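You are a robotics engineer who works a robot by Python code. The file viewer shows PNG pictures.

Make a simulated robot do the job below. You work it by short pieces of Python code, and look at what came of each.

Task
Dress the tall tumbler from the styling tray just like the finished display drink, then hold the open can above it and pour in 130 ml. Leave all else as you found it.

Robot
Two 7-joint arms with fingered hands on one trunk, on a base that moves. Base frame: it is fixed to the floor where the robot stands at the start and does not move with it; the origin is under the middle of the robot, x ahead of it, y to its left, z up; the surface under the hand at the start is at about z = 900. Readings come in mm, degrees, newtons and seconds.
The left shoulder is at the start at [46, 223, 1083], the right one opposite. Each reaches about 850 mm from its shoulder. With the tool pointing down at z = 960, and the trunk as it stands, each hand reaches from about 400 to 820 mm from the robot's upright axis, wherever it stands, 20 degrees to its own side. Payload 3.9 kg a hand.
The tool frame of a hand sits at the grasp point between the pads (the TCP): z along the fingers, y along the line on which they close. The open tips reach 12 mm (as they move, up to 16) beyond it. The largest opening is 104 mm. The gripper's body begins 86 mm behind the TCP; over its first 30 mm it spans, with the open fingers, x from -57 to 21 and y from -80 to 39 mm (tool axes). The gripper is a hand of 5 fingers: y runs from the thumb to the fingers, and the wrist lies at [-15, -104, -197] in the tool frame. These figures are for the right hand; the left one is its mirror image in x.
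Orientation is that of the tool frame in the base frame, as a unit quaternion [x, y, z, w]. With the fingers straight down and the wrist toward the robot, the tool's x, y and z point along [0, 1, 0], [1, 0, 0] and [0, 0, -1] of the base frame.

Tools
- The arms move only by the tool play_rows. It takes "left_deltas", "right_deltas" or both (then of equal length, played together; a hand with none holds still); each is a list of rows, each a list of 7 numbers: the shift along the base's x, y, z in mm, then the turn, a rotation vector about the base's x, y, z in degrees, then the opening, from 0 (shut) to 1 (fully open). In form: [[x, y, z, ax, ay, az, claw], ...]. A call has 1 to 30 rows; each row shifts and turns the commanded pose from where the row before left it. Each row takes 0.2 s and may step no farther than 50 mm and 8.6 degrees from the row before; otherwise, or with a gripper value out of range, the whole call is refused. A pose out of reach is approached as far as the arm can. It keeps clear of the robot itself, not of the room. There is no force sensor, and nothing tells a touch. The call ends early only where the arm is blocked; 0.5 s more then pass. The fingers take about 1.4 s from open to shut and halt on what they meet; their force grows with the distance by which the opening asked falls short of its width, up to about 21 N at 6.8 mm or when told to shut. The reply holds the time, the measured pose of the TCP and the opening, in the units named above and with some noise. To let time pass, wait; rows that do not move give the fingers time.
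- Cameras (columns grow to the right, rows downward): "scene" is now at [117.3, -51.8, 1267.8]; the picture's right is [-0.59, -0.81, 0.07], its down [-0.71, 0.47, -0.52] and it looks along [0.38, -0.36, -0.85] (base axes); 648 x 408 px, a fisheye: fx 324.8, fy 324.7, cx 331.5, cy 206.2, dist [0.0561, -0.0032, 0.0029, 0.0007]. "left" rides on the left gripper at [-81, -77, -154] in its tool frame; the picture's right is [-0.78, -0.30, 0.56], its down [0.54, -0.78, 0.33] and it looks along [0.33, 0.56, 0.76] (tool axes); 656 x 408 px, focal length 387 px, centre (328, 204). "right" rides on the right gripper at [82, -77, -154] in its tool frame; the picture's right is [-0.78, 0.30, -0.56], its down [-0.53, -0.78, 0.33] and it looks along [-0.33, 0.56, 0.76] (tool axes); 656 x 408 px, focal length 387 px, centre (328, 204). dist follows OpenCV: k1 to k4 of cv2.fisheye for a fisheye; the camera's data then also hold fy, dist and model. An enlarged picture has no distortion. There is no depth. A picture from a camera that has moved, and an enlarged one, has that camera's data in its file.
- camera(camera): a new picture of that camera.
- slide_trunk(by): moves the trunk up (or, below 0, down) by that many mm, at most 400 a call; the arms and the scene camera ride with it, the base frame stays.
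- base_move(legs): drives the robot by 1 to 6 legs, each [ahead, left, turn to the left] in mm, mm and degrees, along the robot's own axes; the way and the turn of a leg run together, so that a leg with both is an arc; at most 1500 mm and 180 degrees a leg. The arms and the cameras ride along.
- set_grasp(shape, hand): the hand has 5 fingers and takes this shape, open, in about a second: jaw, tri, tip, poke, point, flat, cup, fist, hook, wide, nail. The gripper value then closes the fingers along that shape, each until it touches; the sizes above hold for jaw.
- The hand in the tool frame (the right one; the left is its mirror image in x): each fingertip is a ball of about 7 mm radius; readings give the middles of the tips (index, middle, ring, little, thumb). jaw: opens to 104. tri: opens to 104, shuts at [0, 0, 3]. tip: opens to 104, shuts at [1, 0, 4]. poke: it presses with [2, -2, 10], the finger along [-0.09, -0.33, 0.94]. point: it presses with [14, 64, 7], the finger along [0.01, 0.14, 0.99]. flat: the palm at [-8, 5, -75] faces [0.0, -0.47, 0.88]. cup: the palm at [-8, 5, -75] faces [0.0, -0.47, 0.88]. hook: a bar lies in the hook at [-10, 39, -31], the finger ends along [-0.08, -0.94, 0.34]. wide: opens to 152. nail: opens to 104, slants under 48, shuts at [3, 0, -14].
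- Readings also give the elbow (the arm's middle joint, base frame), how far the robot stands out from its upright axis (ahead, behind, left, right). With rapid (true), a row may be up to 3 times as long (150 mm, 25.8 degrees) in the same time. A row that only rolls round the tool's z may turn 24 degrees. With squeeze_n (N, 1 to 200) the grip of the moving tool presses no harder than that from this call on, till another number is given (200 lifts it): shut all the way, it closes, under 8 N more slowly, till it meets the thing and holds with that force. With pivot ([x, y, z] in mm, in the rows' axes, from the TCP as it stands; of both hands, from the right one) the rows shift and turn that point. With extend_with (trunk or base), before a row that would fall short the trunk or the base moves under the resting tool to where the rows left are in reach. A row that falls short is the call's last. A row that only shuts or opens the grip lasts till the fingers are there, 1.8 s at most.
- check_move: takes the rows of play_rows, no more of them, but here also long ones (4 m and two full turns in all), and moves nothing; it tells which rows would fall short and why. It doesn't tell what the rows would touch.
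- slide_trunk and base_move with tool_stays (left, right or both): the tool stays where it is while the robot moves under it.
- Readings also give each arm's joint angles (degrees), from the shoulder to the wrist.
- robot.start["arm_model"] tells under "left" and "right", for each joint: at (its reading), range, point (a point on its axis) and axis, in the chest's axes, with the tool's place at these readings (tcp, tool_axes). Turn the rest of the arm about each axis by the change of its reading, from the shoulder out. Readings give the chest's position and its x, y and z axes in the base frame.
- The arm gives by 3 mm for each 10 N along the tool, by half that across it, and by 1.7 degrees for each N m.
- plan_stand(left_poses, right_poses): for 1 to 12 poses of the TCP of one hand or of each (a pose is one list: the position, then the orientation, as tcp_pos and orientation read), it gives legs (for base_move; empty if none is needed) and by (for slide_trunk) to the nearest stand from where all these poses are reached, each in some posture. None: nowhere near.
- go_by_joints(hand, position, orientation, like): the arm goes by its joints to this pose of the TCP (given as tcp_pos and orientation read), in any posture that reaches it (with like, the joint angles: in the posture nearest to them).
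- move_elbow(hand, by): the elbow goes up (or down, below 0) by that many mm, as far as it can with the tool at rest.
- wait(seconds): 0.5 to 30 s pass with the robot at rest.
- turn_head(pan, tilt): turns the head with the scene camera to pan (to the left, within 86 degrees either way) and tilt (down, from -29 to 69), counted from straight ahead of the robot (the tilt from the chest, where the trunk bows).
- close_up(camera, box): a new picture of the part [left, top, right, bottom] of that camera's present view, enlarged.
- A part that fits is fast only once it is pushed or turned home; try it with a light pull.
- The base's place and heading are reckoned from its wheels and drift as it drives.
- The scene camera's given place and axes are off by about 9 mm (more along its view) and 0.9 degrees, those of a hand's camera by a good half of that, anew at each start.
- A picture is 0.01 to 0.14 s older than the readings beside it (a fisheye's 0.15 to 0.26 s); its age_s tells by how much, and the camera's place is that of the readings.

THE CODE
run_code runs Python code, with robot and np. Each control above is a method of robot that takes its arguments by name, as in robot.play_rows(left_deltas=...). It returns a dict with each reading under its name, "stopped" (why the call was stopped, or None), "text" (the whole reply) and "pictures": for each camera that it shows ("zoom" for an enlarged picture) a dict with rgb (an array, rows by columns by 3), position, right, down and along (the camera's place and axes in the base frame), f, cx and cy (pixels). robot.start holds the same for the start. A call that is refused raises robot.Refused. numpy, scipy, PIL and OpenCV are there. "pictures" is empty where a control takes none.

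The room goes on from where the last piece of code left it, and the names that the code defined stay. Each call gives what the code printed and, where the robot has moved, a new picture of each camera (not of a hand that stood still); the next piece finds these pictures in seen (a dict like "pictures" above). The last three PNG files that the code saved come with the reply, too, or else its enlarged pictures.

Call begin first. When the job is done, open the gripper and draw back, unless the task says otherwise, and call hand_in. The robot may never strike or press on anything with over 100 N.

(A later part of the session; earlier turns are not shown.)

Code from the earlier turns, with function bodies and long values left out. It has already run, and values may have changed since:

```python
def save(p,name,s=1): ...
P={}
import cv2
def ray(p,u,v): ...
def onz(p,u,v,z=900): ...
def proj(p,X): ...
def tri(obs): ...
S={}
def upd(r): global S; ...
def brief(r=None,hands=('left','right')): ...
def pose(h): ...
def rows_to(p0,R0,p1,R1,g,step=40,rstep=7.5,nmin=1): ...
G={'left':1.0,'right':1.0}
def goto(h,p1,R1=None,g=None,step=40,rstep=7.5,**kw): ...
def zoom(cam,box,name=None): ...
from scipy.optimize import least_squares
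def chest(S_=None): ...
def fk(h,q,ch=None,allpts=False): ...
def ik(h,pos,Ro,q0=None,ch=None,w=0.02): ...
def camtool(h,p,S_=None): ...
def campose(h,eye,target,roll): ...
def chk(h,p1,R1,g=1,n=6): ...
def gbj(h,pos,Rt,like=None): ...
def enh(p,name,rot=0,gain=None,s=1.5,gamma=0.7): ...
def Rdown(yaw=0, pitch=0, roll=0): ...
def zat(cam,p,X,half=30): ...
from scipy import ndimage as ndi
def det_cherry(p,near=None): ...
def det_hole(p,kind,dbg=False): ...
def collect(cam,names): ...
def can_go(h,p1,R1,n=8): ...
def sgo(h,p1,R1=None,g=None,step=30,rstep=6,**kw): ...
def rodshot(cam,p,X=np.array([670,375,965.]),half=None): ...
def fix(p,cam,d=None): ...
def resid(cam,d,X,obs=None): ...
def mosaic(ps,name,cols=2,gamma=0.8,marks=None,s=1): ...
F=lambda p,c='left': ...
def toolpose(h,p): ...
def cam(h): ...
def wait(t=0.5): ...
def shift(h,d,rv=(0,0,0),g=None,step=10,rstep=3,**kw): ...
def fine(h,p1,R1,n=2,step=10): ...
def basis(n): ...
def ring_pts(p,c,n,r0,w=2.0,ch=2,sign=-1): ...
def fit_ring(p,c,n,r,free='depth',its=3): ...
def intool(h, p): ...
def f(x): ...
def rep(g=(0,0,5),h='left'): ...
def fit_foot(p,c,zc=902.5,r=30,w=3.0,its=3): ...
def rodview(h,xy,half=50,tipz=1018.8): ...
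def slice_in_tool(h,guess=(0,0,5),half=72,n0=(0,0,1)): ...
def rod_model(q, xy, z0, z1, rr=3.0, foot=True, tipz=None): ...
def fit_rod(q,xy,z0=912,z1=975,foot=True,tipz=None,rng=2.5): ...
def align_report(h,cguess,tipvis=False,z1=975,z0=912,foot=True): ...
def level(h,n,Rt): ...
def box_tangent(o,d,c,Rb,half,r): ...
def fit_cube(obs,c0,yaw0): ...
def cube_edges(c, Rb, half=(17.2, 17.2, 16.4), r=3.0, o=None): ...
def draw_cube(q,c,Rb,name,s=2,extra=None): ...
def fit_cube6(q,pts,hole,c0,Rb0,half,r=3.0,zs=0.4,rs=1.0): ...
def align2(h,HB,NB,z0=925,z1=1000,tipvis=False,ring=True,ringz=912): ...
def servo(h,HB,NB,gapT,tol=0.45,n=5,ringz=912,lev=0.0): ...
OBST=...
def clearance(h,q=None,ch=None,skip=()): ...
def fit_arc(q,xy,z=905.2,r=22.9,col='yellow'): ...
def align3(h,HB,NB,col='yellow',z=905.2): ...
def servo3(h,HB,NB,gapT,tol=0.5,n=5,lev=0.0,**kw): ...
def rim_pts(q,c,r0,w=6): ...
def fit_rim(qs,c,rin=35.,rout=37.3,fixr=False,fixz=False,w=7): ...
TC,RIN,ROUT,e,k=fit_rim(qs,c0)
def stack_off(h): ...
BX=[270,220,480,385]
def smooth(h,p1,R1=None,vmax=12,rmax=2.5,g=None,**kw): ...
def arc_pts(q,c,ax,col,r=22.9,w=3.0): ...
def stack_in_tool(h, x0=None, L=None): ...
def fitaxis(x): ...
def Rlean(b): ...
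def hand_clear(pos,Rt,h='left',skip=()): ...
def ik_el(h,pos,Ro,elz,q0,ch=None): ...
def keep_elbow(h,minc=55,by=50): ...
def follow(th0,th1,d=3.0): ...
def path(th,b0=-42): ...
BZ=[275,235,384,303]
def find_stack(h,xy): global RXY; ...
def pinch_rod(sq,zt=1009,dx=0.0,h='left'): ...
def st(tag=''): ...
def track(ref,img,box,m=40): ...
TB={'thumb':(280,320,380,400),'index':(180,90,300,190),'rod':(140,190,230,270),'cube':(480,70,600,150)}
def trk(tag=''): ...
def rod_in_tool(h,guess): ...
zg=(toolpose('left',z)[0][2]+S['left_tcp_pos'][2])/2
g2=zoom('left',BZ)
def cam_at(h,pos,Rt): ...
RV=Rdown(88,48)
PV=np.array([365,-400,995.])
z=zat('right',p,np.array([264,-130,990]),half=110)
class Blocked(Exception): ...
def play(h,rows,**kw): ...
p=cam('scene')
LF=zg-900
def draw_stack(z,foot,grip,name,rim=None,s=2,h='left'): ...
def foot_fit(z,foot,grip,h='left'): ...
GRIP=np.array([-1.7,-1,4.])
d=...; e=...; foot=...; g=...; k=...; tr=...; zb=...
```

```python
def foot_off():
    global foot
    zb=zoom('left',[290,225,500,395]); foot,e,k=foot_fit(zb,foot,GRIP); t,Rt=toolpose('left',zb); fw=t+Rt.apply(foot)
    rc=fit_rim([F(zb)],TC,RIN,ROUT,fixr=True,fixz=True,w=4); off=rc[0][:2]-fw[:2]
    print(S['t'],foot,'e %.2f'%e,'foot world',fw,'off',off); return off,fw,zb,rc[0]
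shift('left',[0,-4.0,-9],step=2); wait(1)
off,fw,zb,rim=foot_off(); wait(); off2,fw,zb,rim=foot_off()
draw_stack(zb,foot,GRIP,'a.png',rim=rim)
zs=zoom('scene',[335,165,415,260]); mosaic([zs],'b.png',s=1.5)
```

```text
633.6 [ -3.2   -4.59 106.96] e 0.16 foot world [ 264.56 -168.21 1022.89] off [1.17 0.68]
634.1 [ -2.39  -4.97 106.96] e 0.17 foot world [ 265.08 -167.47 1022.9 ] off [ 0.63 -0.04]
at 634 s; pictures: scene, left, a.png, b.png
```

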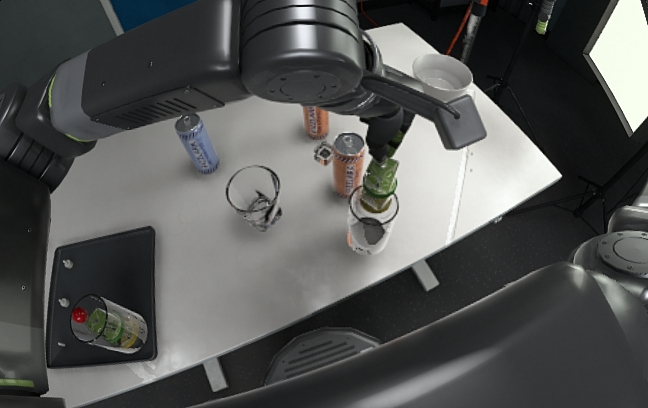

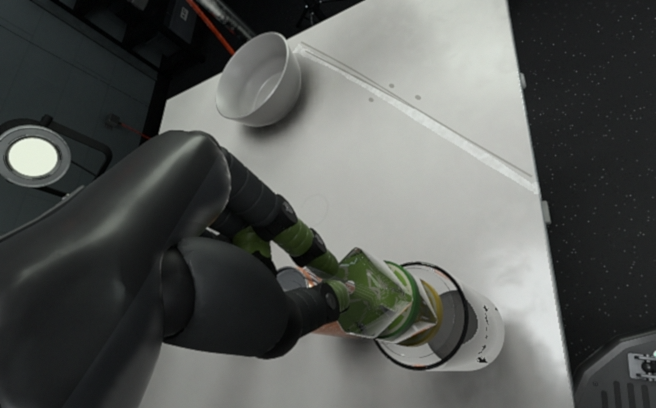

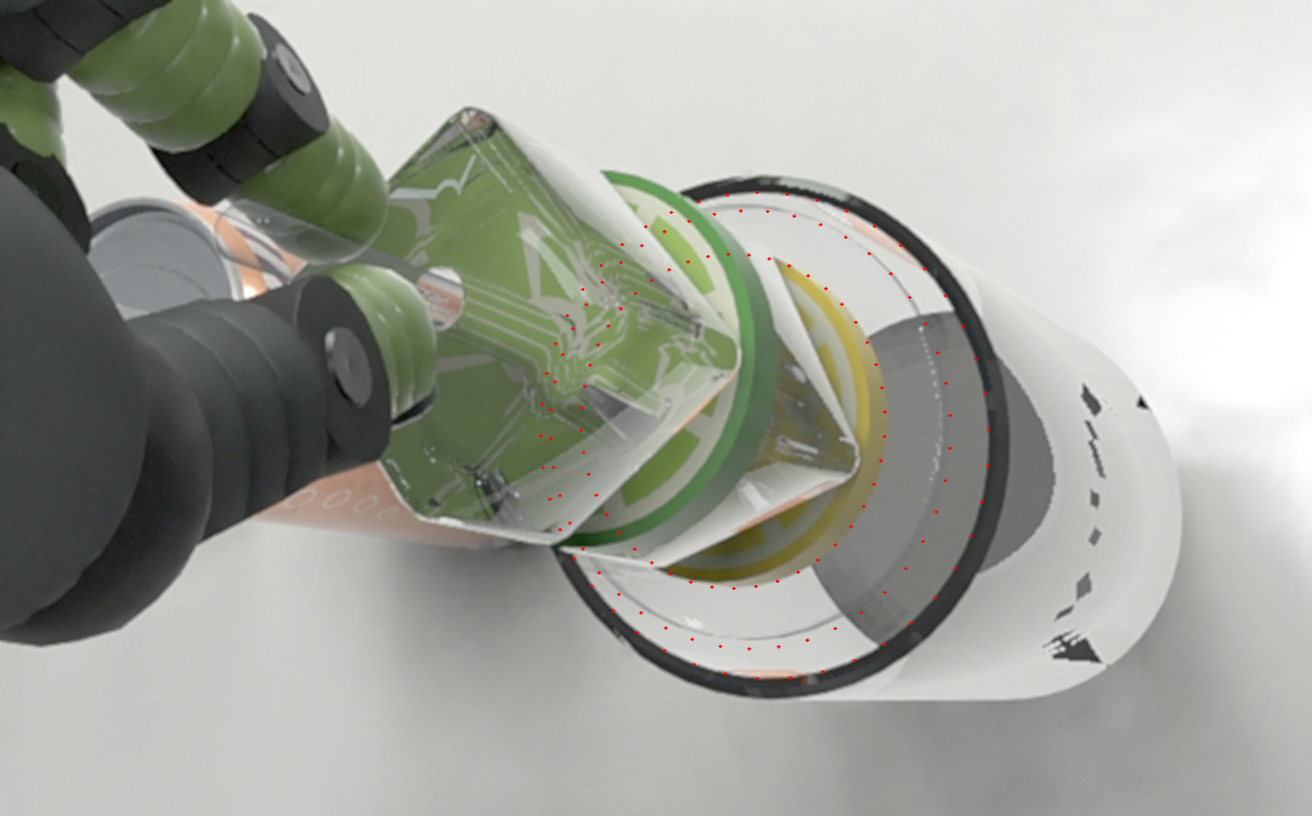

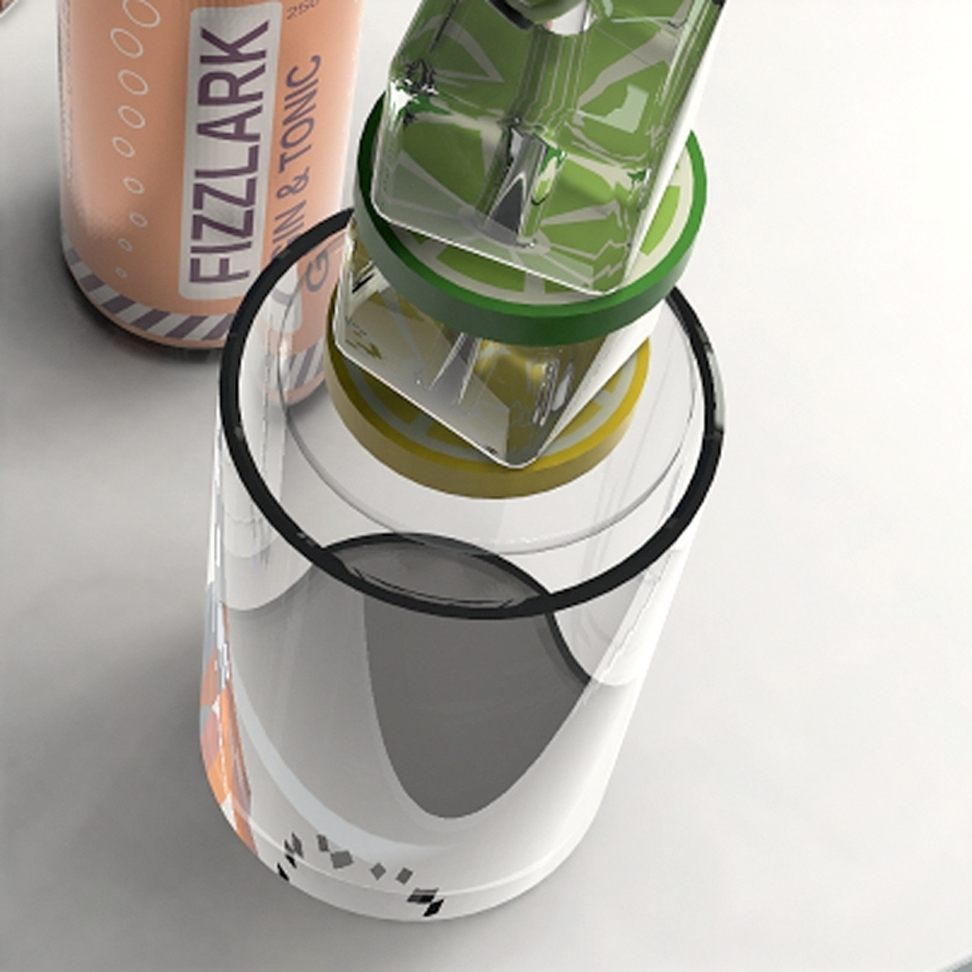

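```python
shift('left',[0.2,1.2,-3],step=1.5); shift('left',[0,0,-22],step=2.5)
zb=zoom('left',[290,225,500,395]); print(S['left_tcp_pos']); zs1=zoom('scene',[335,165,415,260])
g,d,tr=trk()
if d>14:
    shift('left',[0,0,-70],step=5); wait(); zs2=zoom('scene',[335,165,415,260]); g,d,tr=trk(); zb2=zoom('left',[260,200,500,395])
    mosaic([zs1,zs2],'b.png'); mosaic([zb,zb2],'a.png',gamma=0.6)
```

```text
[267.9, -168.2, 1105.8]
 637 d 17.4 {'thumb': (4, -4, 0.93), 'index': (4, 7, 0.94), 'rod': (7, 4, 0.71), 'cube': (1, 2, 0.94)} [267.9, -168.2, 1105.8]
 641 d 17.4 {'thumb': (4, -4, 0.95), 'index': (1, 8, 0.91), 'rod': (7, 3, 0.75), 'cube': (3, 4, 0.93)} [268.7, -168.6, 1036.0]
at 641 s; pictures: scene, left, b.png, a.png
```

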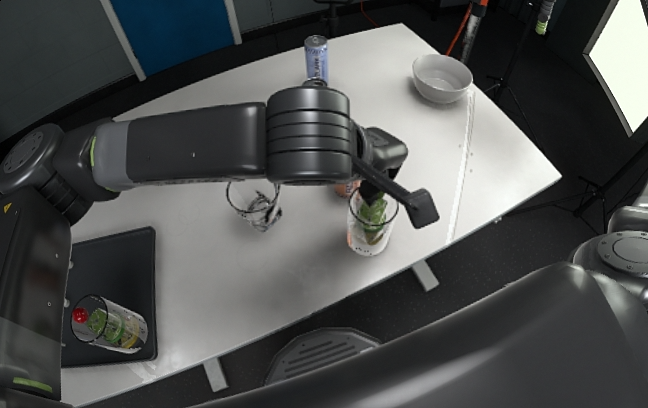

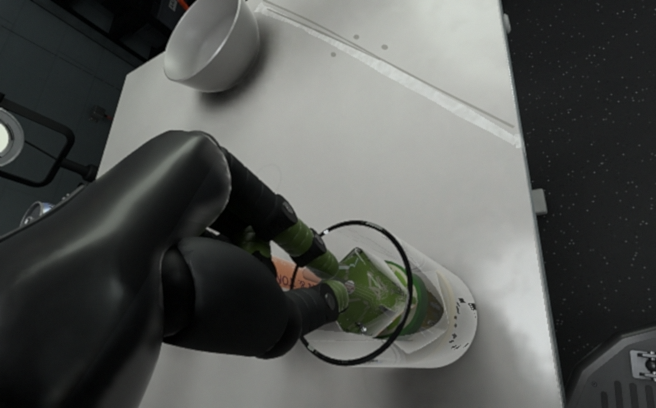

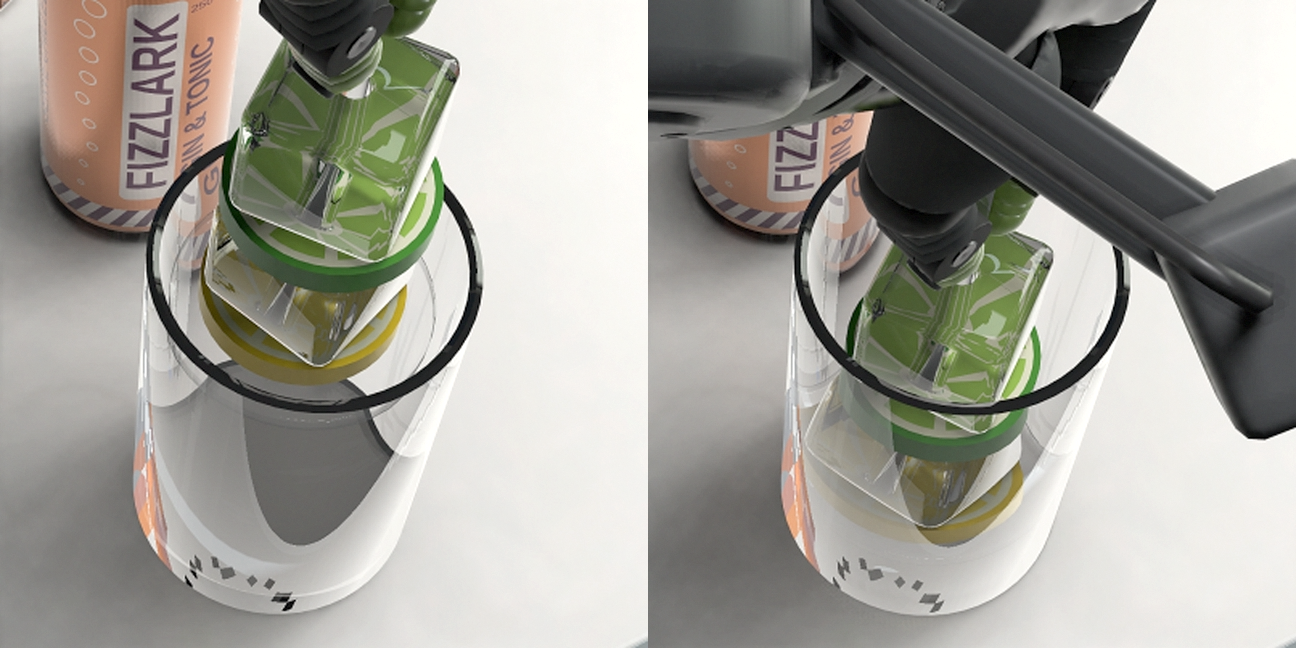

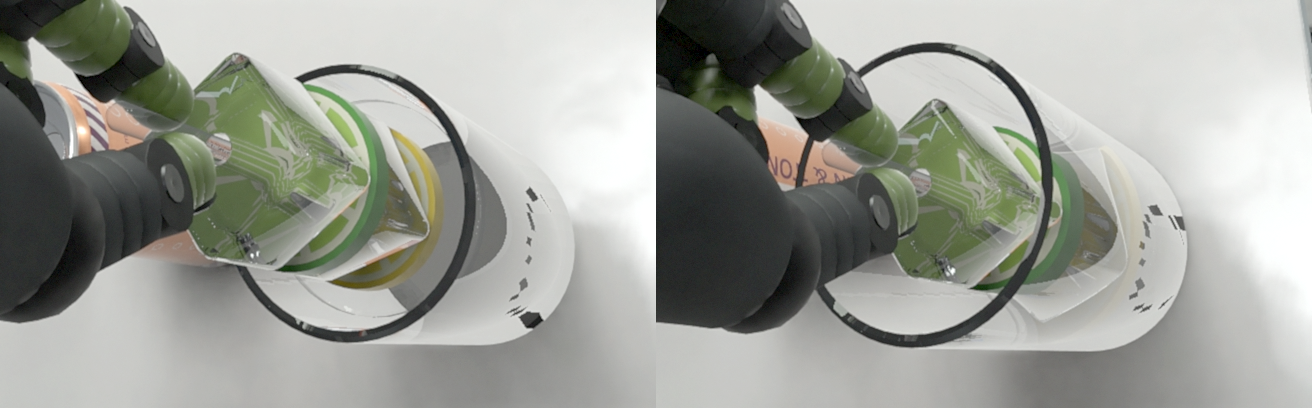

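```python
shift('left',[0,0,-13],step=2.5); wait(); gref=zoom('left',BZ)
for i in range(5):
    shift('left',[0,0,-1.5]); wait(); g=zoom('left',BZ); trc=track(gref,g,TB['cube']); t,_=toolpose('left',g); print(S['left_tcp_pos'],t,trc,track(gref,g,TB['rod']))
    if np.hypot(trc[0],trc[1])>6: break
play('left',[[0,0,0,0,0,0,0.14]]); wait(); g3=zoom('left',BZ)
shift('left',[0,0,55],step=6); wait()
zb=zoom('left',[290,225,500,395]); mosaic([gref,g,g3,zb],'a.png',gamma=0.6)
```

```text
[268.9, -167.1, 1021.1] [ 270.42 -169.17 1022.13] (-3, -2, 0.99) (-1, 1, 0.93)
[268.7, -168.6, 1019.9] [ 268.96 -168.01 1021.43] (-7, -1, 0.94) (3, 6, 0.84)
at 650 s; pictures: scene, left, a.png
```

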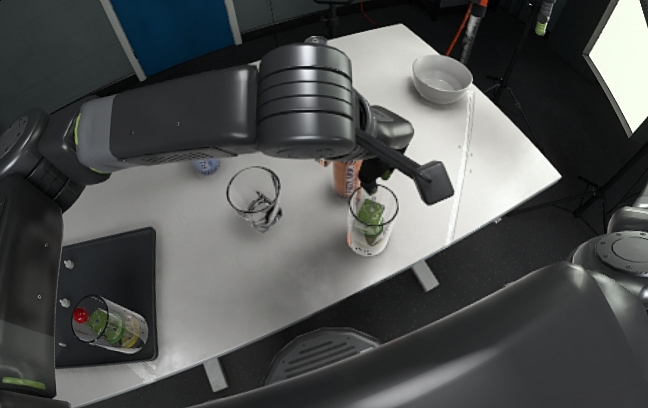

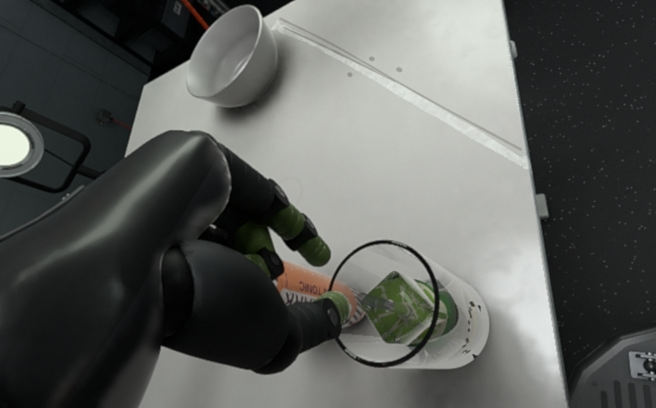

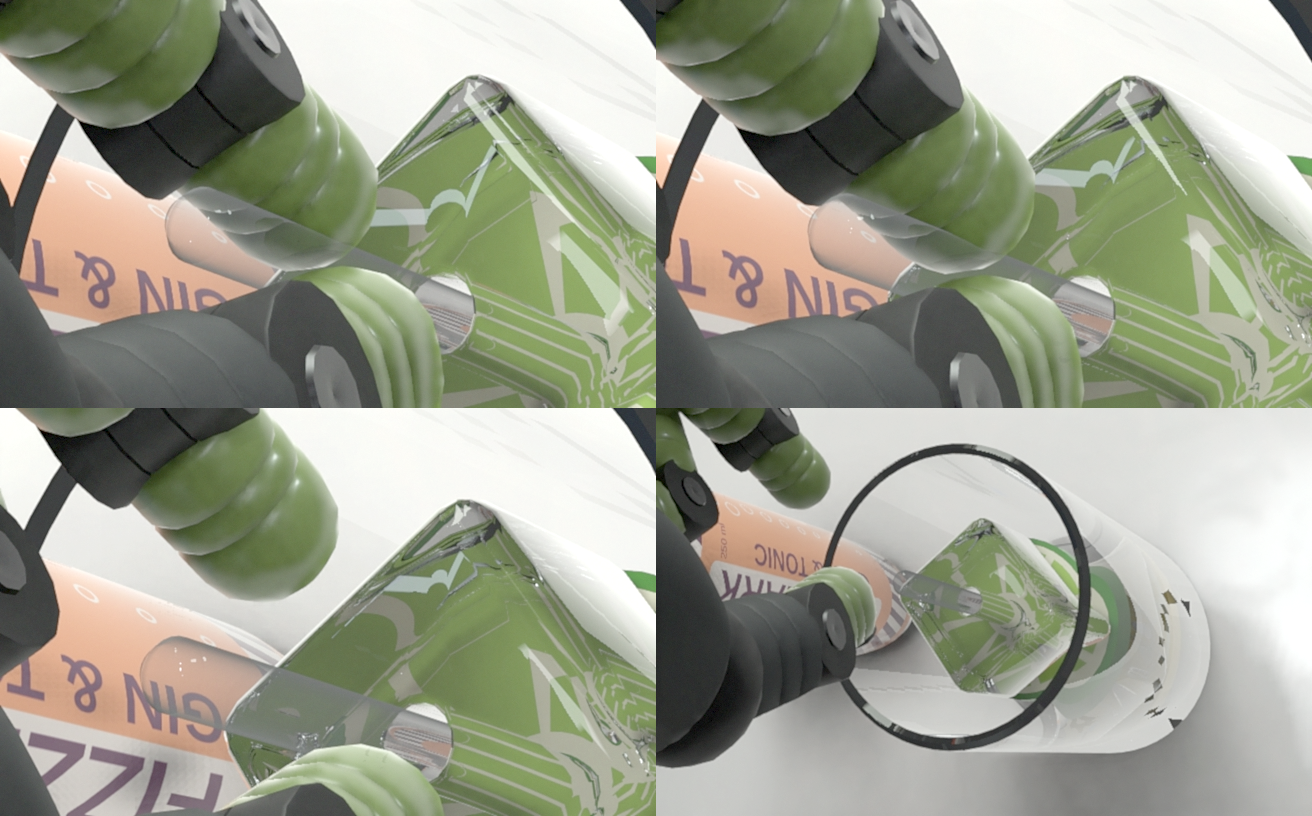

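```python
TV=[]
Xt=np.array([266,-167,1025.])
p=cam('left'); TV.append(zat('left',F(p),Xt,half=75))
sgo('left',[320,-110,1110],Rdown(-60),step=15); wait(); p=cam('left'); TV.append(zat('left',F(p),Xt,half=75))
sgo('left',[340,-190,1110],Rdown(-30),step=15); wait(); p=cam('left'); TV.append(zat('left',F(p),Xt,half=75))
for i,z in enumerate(TV): mosaic([z],'abc'[i]+'.png',s=2,gamma=0.9)
```

```text
at 654 s; pictures: scene, left, a.png, b.png, c.png
```

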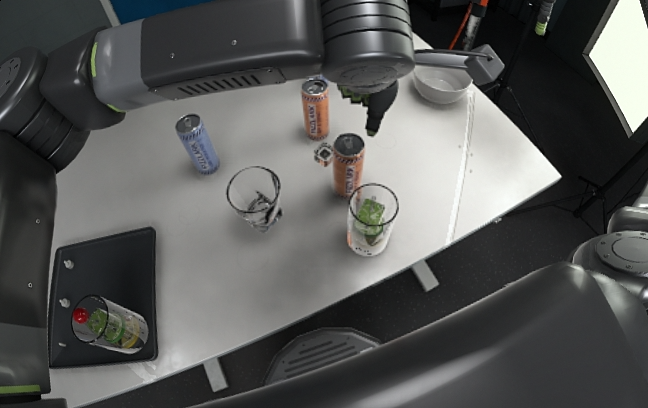

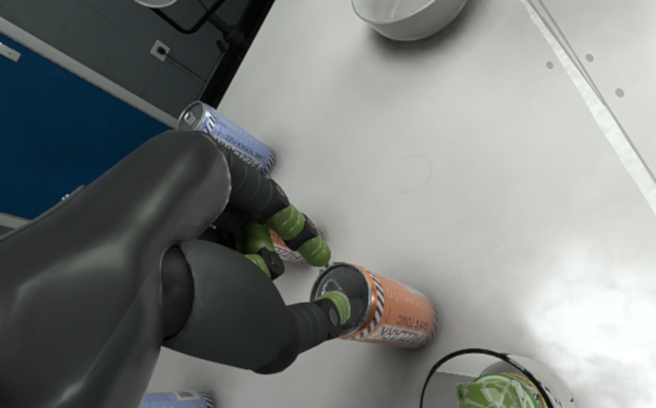

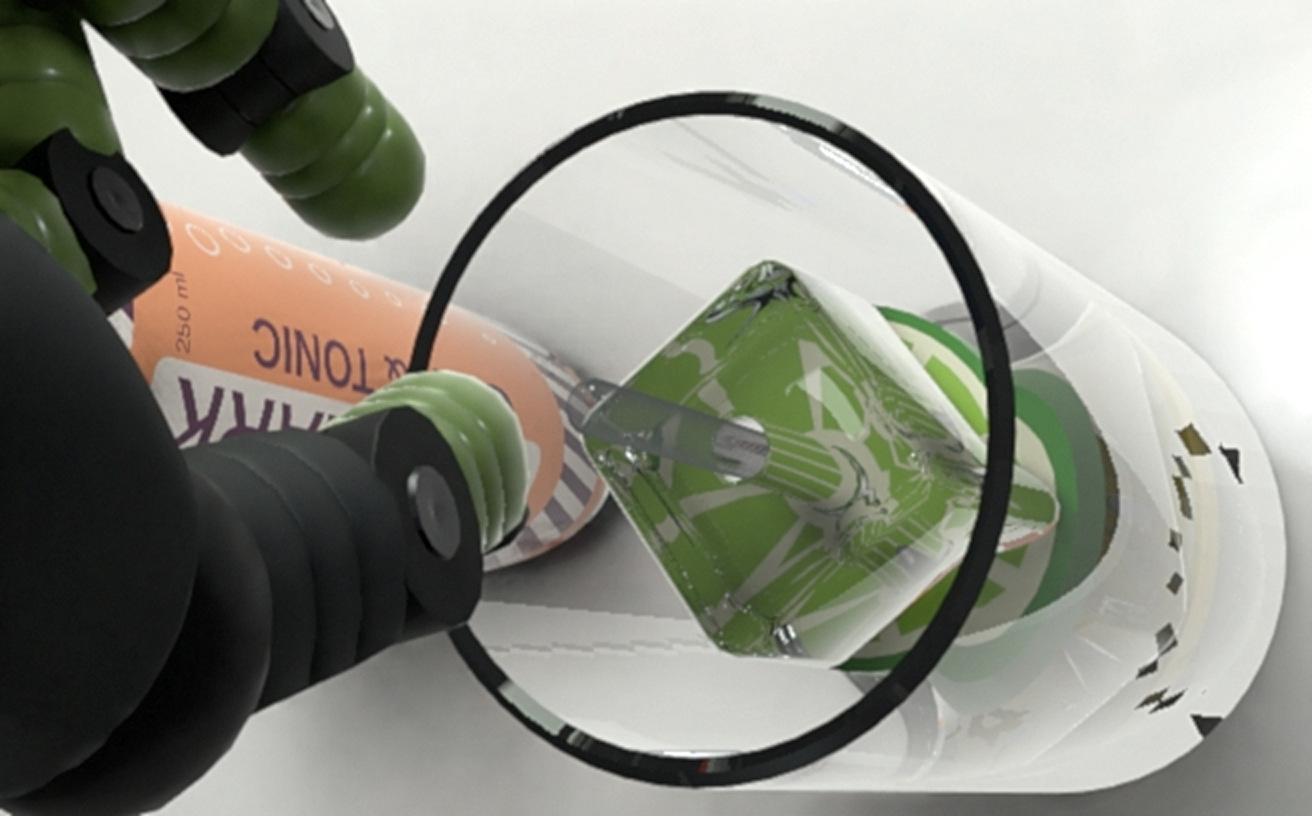

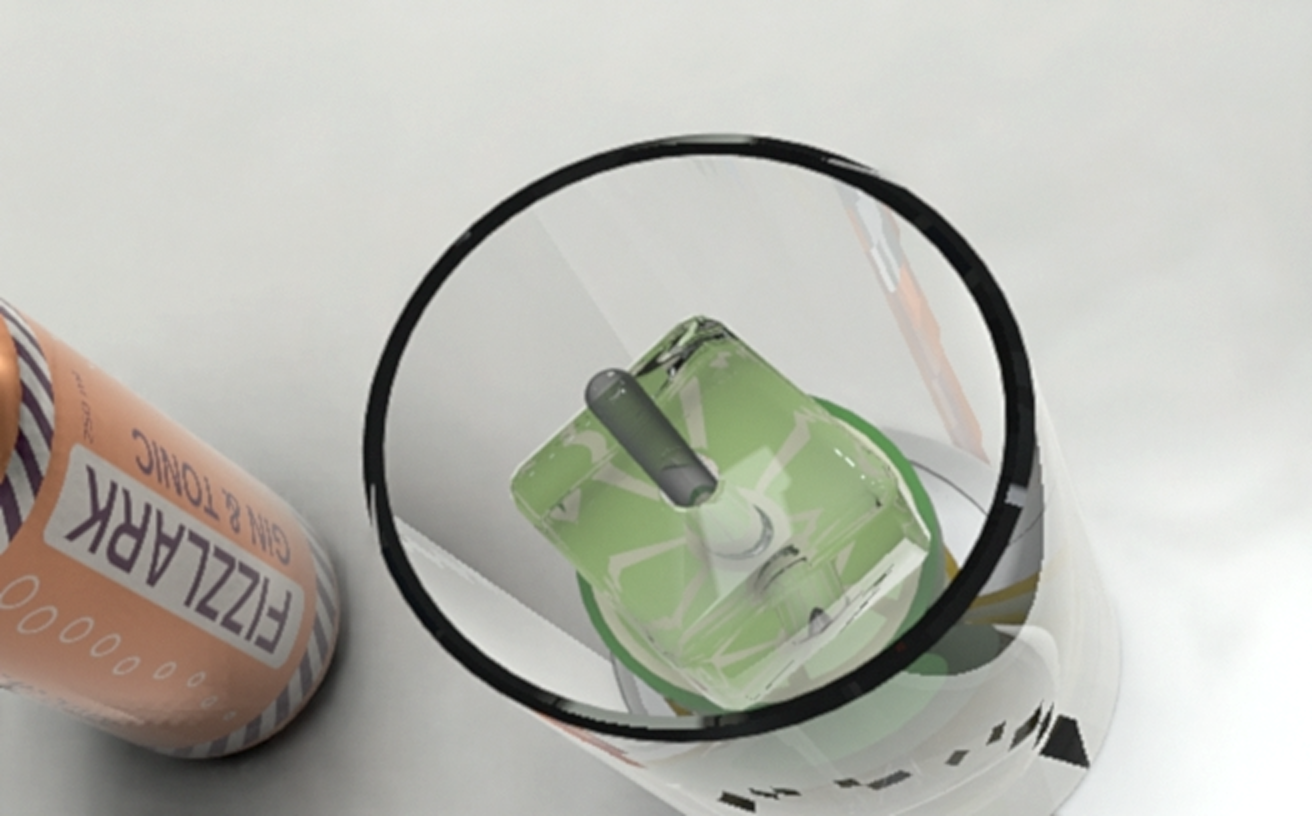

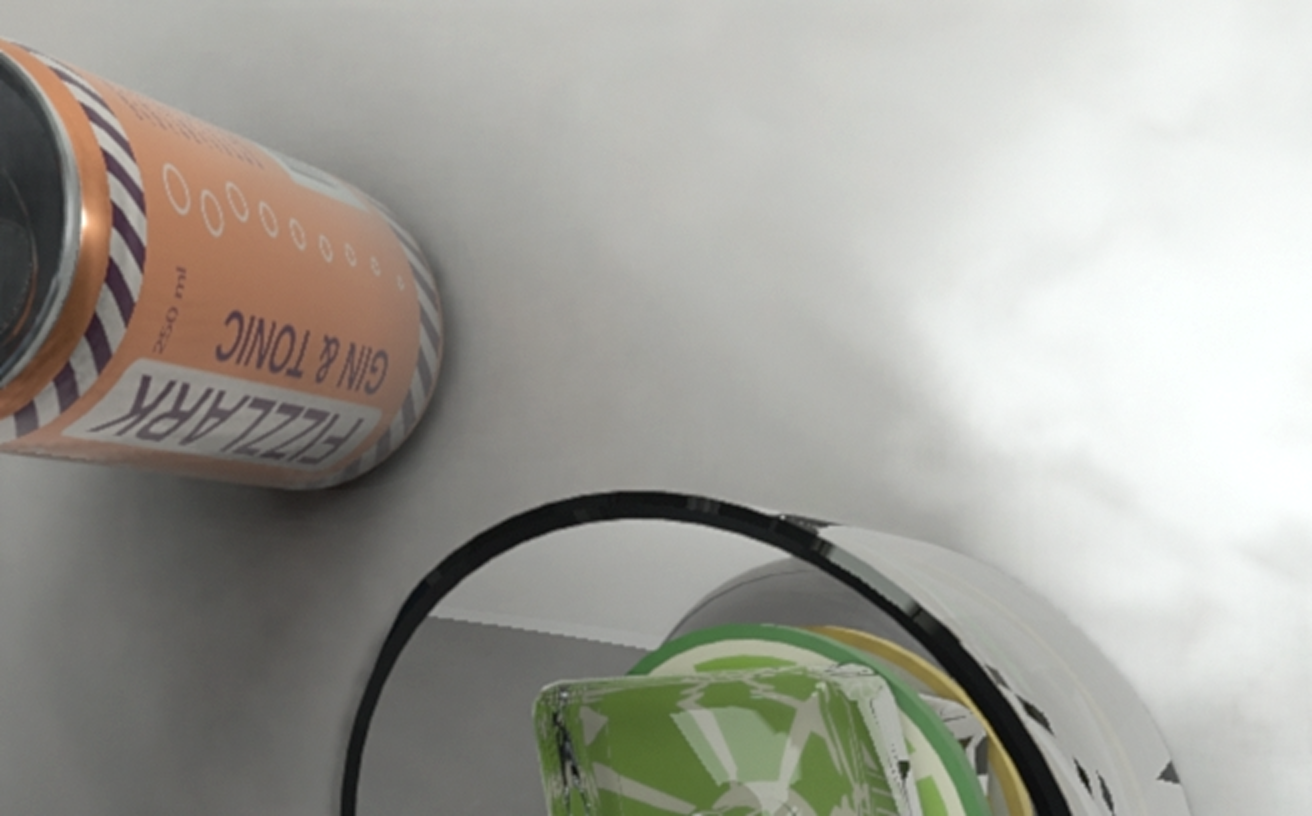

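```python
print(tri([(F(TV[0]),298,203.5),(F(TV[1]),305,197)]))
for z in TV: print(fit_rim([F(z)],TC,RIN,ROUT,fixr=True))
print(TC, BZ)
```

```text
(array([ 269.01, -165.93, 1033.1 ]), [0.3, 0.3])
(array([ 265.82, -166.44, 1019.56]), np.float64(34.062567293436864), np.float64(36.58314516889714), np.float64(0.07308338965948025), [96])
(array([ 266.29, -167.02, 1018.38]), np.float64(34.062567293436864), np.float64(36.58314516889714), np.float64(0.07314310728843054), [114])
(array([ 266.16, -167.99, 1016.12]), np.float64(34.062567293436864), np.float64(36.58314516889714), np.float64(0.13724551399224794), [48])
[ 265.97 -166.72 1018.05] [275, 235, 384, 303]
at 654 s; pictures: none, as the robot has not moved
```

```python
TIP=np.array([269.0,-166.0,1033.1])
print(OBST)
sgo('left',(350,-170,1180),Rdown(-32)); print(brief() if brief.__code__.co_argcount==0 else brief(S)); print(clearance('left'))
sgo('left',(450,50,1190),Rdown(-30)); print(S['left_elbow'] if 'left_elbow' in S else [k for k in S]); print(clearance('left'))
```

```text
{'display': (231, 290, 37, 1055), 'blueL': (530, 85, 27, 1035), 'short': (362, -4, 45, 1005), 'orange1': (374, -175, 27, 1035), 'tumbler': (266, -167, 37, 1018), 'blueR': (680, -230, 27, 1035), 'open': (538, -168, 27, 1035), 'bowl': (578, -520, 70, 970)}
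t 655.5 stopped None
left [348.4, -169.6, 1178.2] [0.874, 0.485, 0.001, -0.004] w 14.9 J [108.7, -0.7, -82.2, 99.7, 74.6, -81.8, 71.6] elb [314.8, 199.0, 1350.6]
right [424.7, -476.9, 1219.6] [0.571, 0.814, 0.107, 0.001] w 103.9 J [45.3, 77.2, -5.8, 89.8, 96.6, -85.1, -10.2] elb [70.6, -543.1, 1207.4]
None
(195, 'display')
[273.0, 396.3, 1313.4]
(176, 'display')
at 658 s; pictures: scene, left
```

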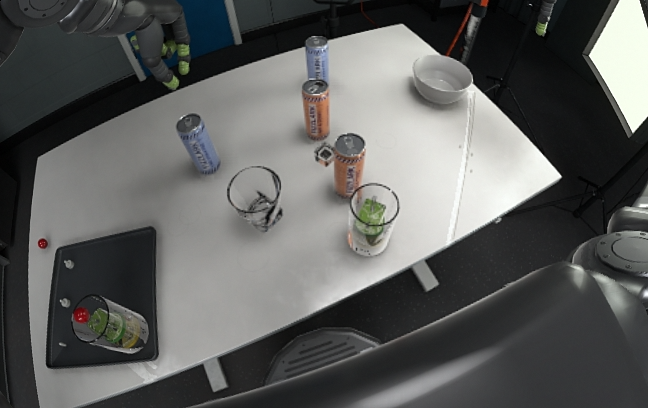

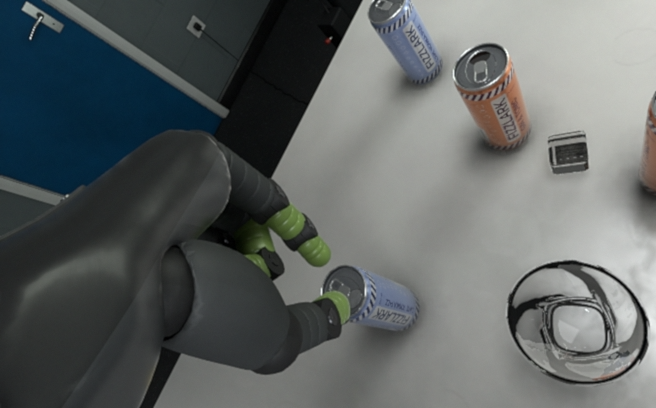

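```python
upd(robot.turn_head(pan=40,tilt=45))
p=cam('scene')
z1=zat('scene',p,np.array([300,380,920.]),70)
z2=zat('scene',p,np.array([482,514,910.]),30)
mosaic([z1,z2],'a.png',2)
```

```text
at 660 s; pictures: scene, a.png
```

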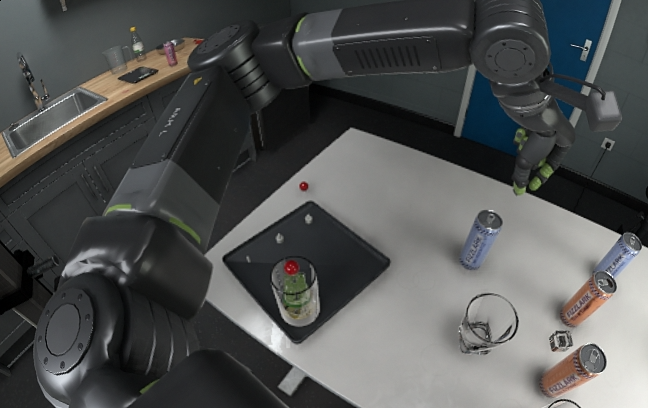

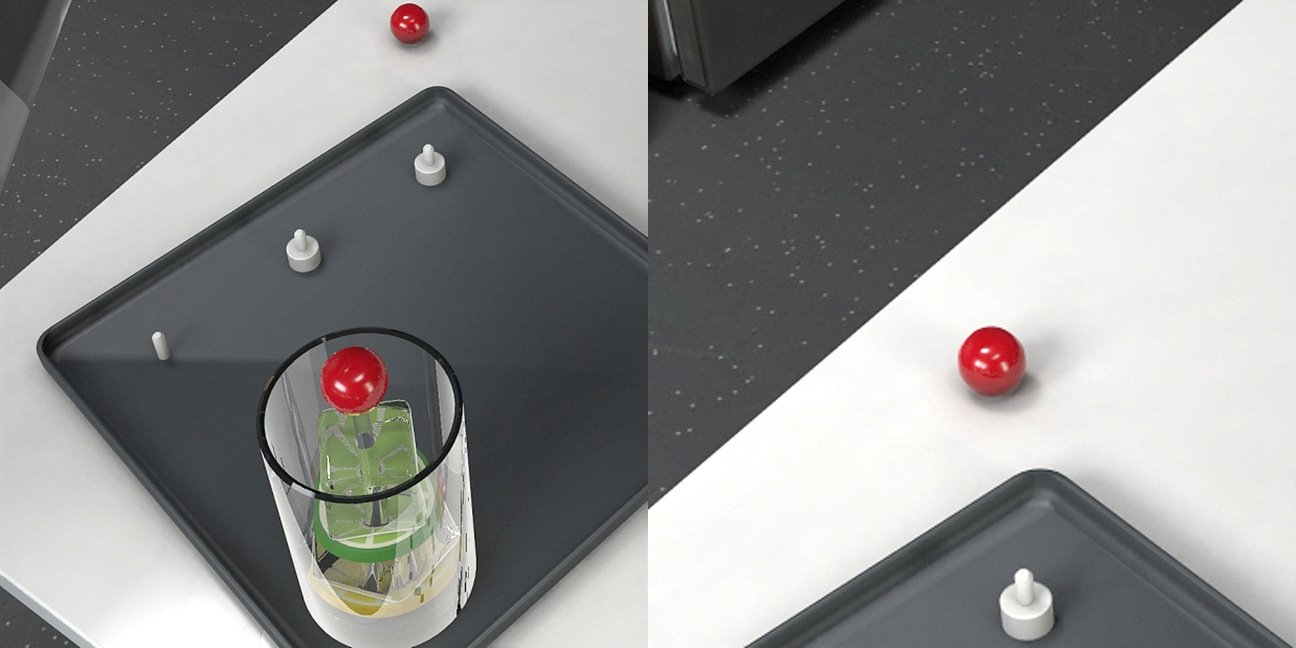

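```python
print(robot.start['pictures'].keys(), list(P.keys()))
ps=robot.start['pictures']
mosaic([ps['scene'],ps['left']],'a.png',1,s=1.5)
```

```text
dict_keys(['scene', 'right', 'left']) ['s0', 's1', 's2', 'z1', 'z2', 'z3', 'z4', 'z5', 'z6', 'z7', 'z8', 'z9', 'l0', 't0', 't1', 'u0', 'u1', 'u2', 'd1', 'd2', 'd3', 'a1', 'b1', 'c1', 'triside', 'cA1', 'cB1', 'zs', 'down', 'ch1', 'u3']
at 660 s; pictures: a.png
```

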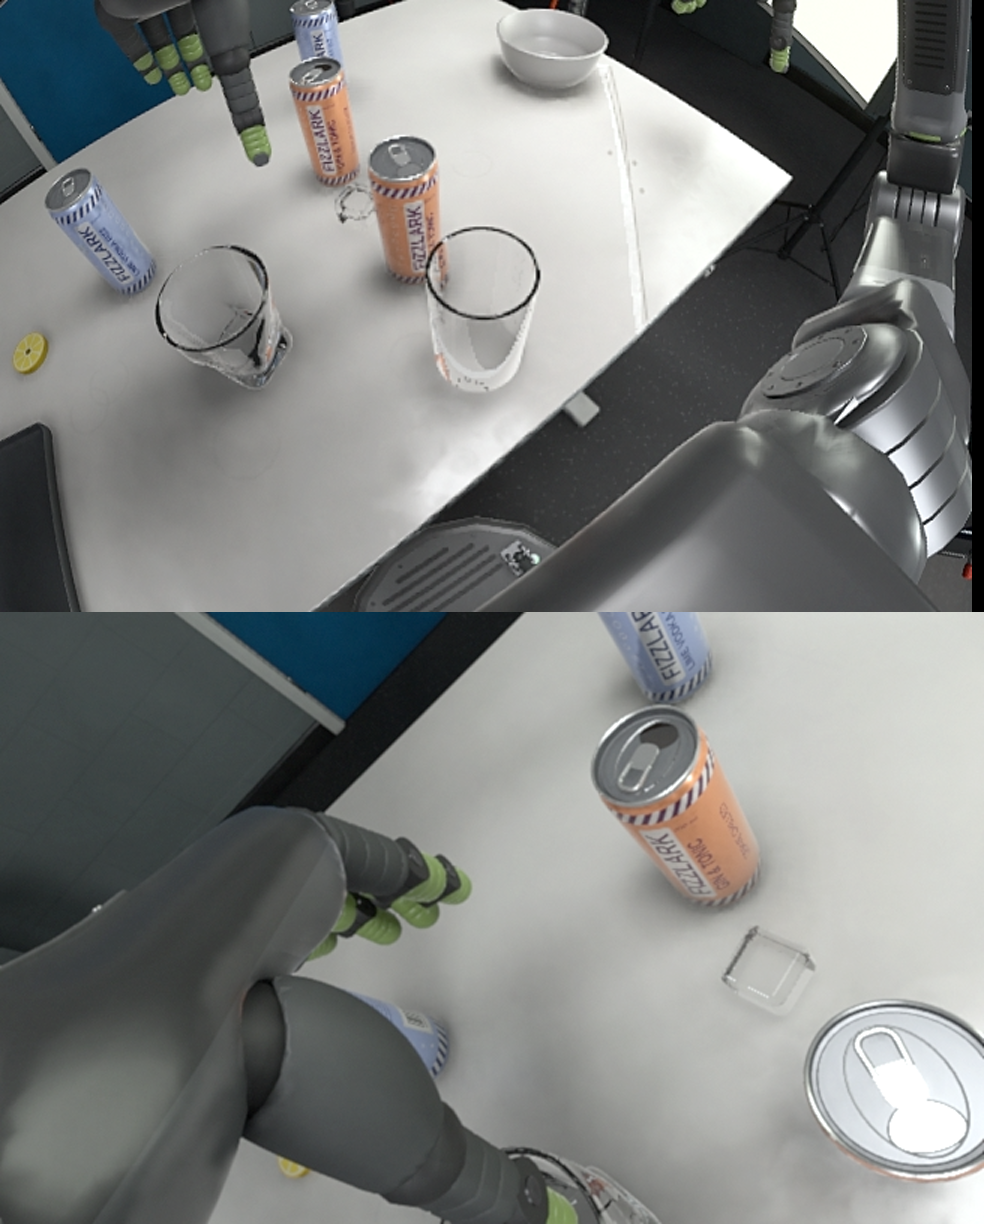

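```python
mosaic([P['s0'],P['s1'],P['s2'],P['z1']],'a.png',2)
mosaic([P['z2'],P['z3'],P['z4'],P['z5']],'b.png',2)
```

```text
at 660 s; pictures: a.png, b.png
```

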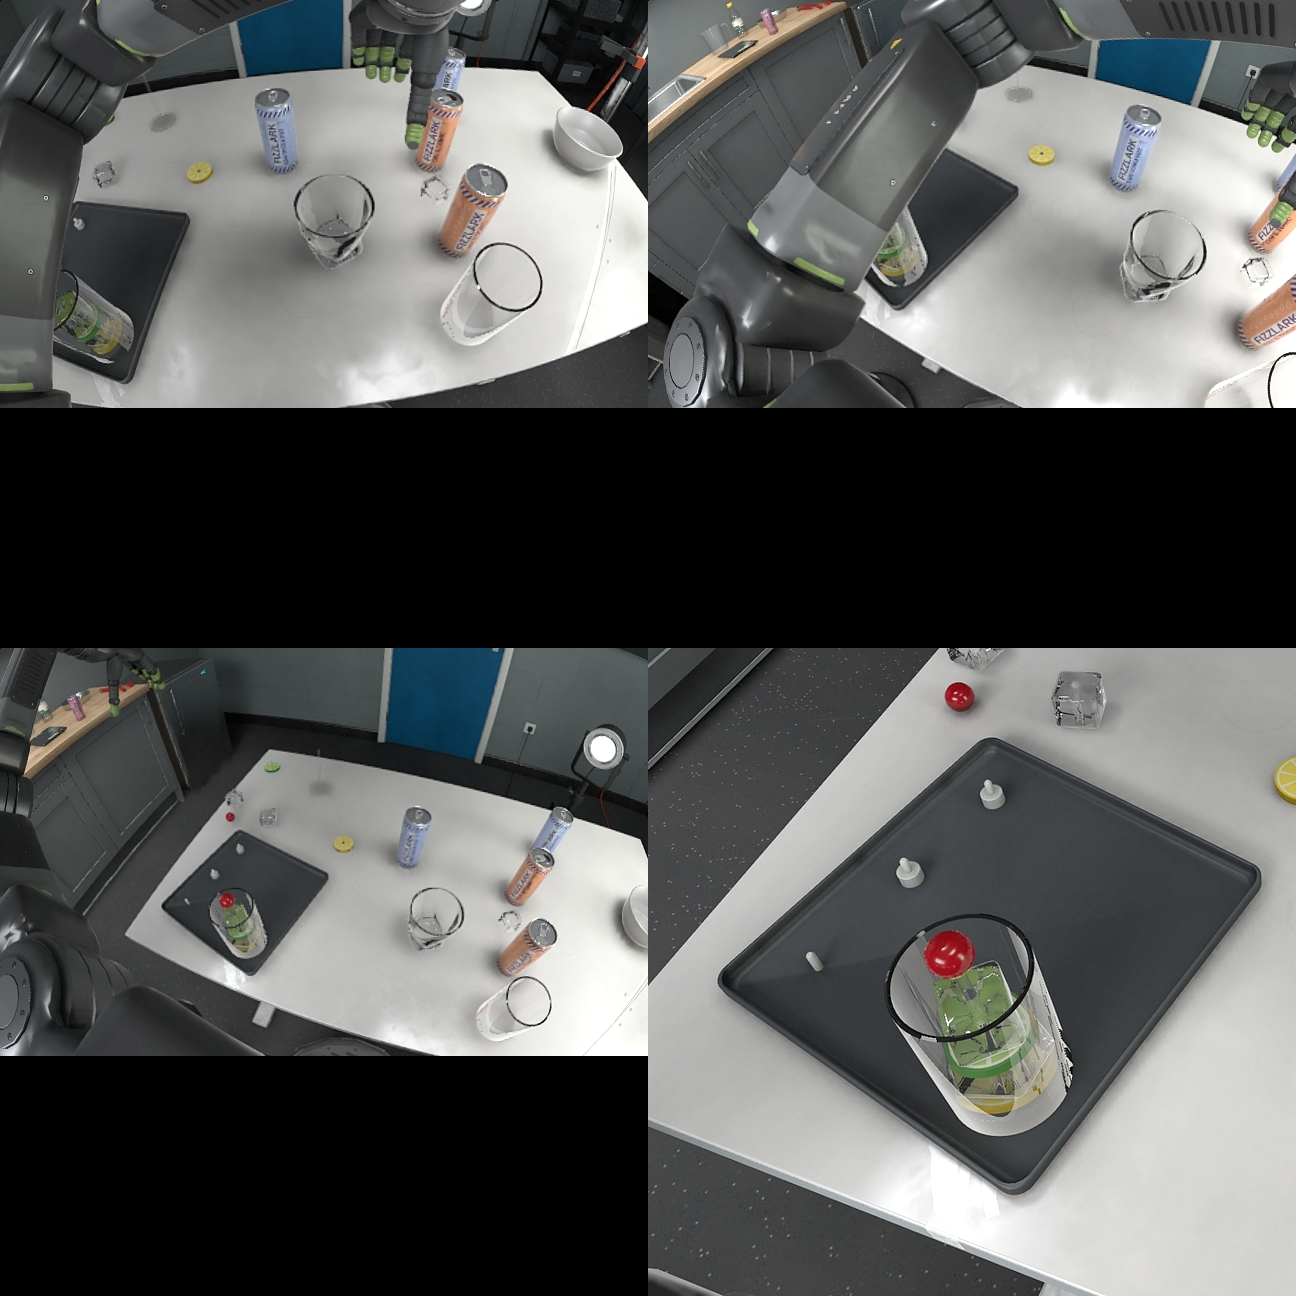

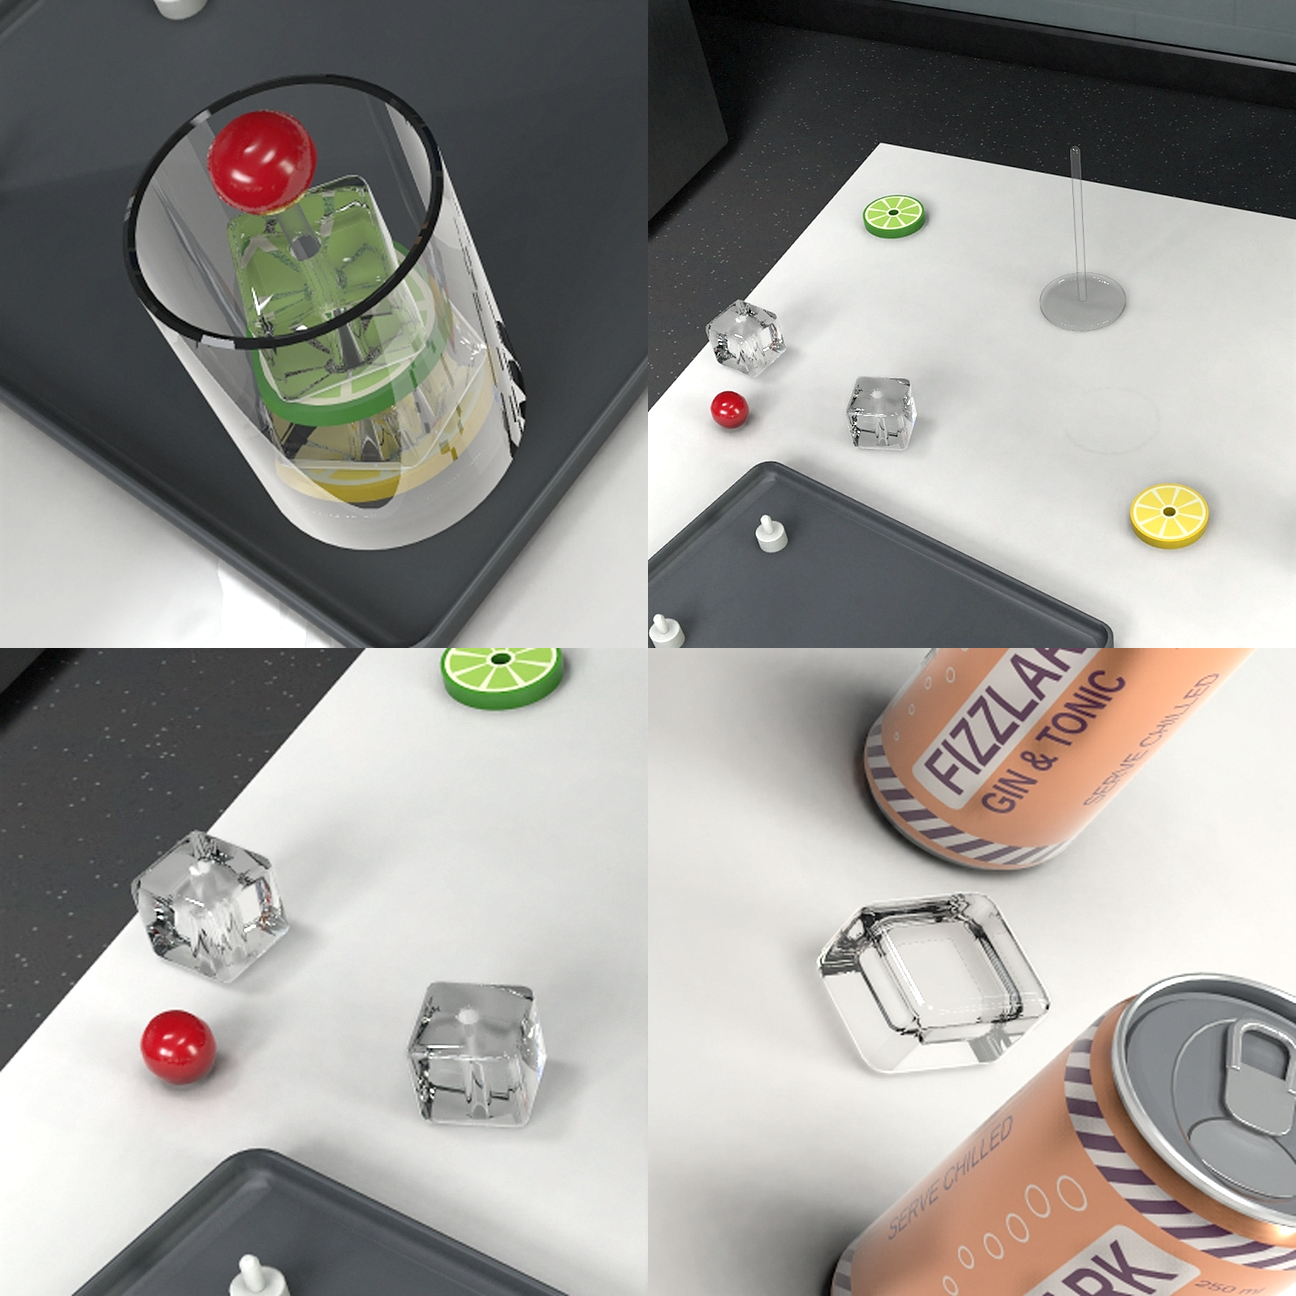

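```python
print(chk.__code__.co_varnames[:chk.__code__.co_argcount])
sgo('left',(500,280,1180),Rdown(-10)); print(S['left_elbow'],clearance('left'))
sgo('left',(500,420,1140),Rdown(0)); print(S['left_elbow'],clearance('left'))
upd(robot.set_grasp(shape='tri',hand='left')); G['left']=1.0
sgo('left',(485,505,1060),Rdown(0),g=0.5); print(S['left_elbow'],clearance('left'))
brief()
```

```text
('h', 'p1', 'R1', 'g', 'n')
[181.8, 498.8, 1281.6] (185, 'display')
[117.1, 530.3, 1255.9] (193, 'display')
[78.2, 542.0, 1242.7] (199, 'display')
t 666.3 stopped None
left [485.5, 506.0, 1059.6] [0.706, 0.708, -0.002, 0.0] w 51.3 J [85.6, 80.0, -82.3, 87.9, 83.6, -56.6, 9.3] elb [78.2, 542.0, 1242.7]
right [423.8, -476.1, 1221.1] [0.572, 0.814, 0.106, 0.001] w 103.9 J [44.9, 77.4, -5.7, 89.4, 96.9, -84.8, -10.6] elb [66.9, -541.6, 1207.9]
at 666 s; pictures: scene, left
```

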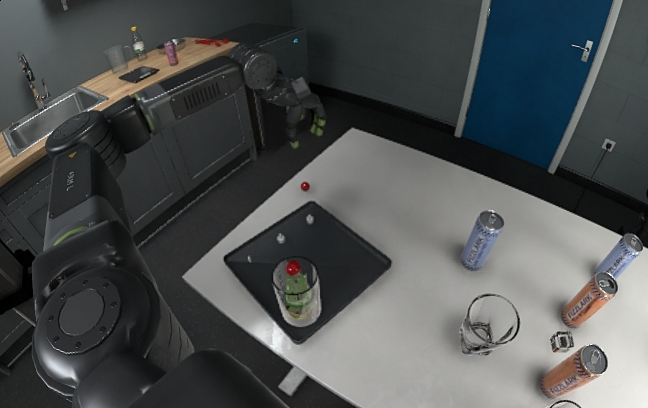

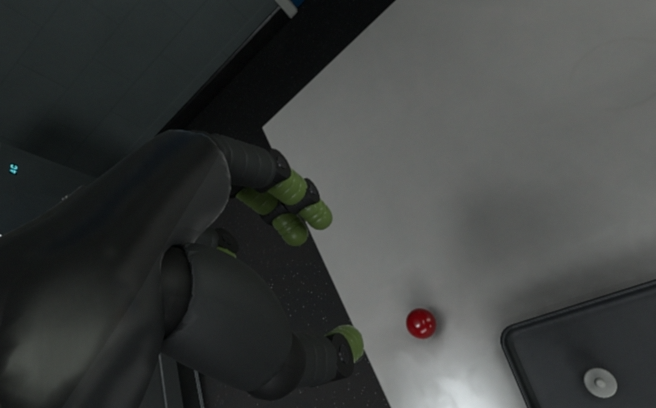

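```python
CV=[]
def cher_view(X=np.array([482,514,910.]),half=34):
    p=cam('left'); z=zat('left',F(p),X,half); d=det_cherry(z); 
    if d is None: print('no det'); return z
    q=F(z); o,dd=ray(q,d[0],d[1]); print('onz910',np.round(o+dd*(910-o[2])/dd[2],1),'by radius 11.2',np.round(o+dd*11.2/np.sin(d[2]),1))
    CV.append((q,d[0],d[1],d[2])); return z
zs=[cher_view()]
sgo('left',(490,515,1010),Rdown(-15)); print(S['left_elbow'],clearance('left'))
zs.append(cher_view())
sgo('left',(487,515,965),Rdown(-15)); print(S['left_elbow'],clearance('left'))
zs.append(cher_view(half=40))
mosaic(zs,'a.png',2)
```

```text
onz910 [482.5 514.3 910. ] by radius 11.2 [482.2 513.8 911.4]
[89.7, 537.1, 1234.3] (193, 'display')
onz910 [481.  513.3 910. ] by radius 11.2 [480.4 512.9 911.8]
[90.9, 542.0, 1223.1] (190, 'display')
onz910 [480.7 514.3 910. ] by radius 11.2 [480.  513.8 911.7]
at 668 s; pictures: scene, left, a.png
```

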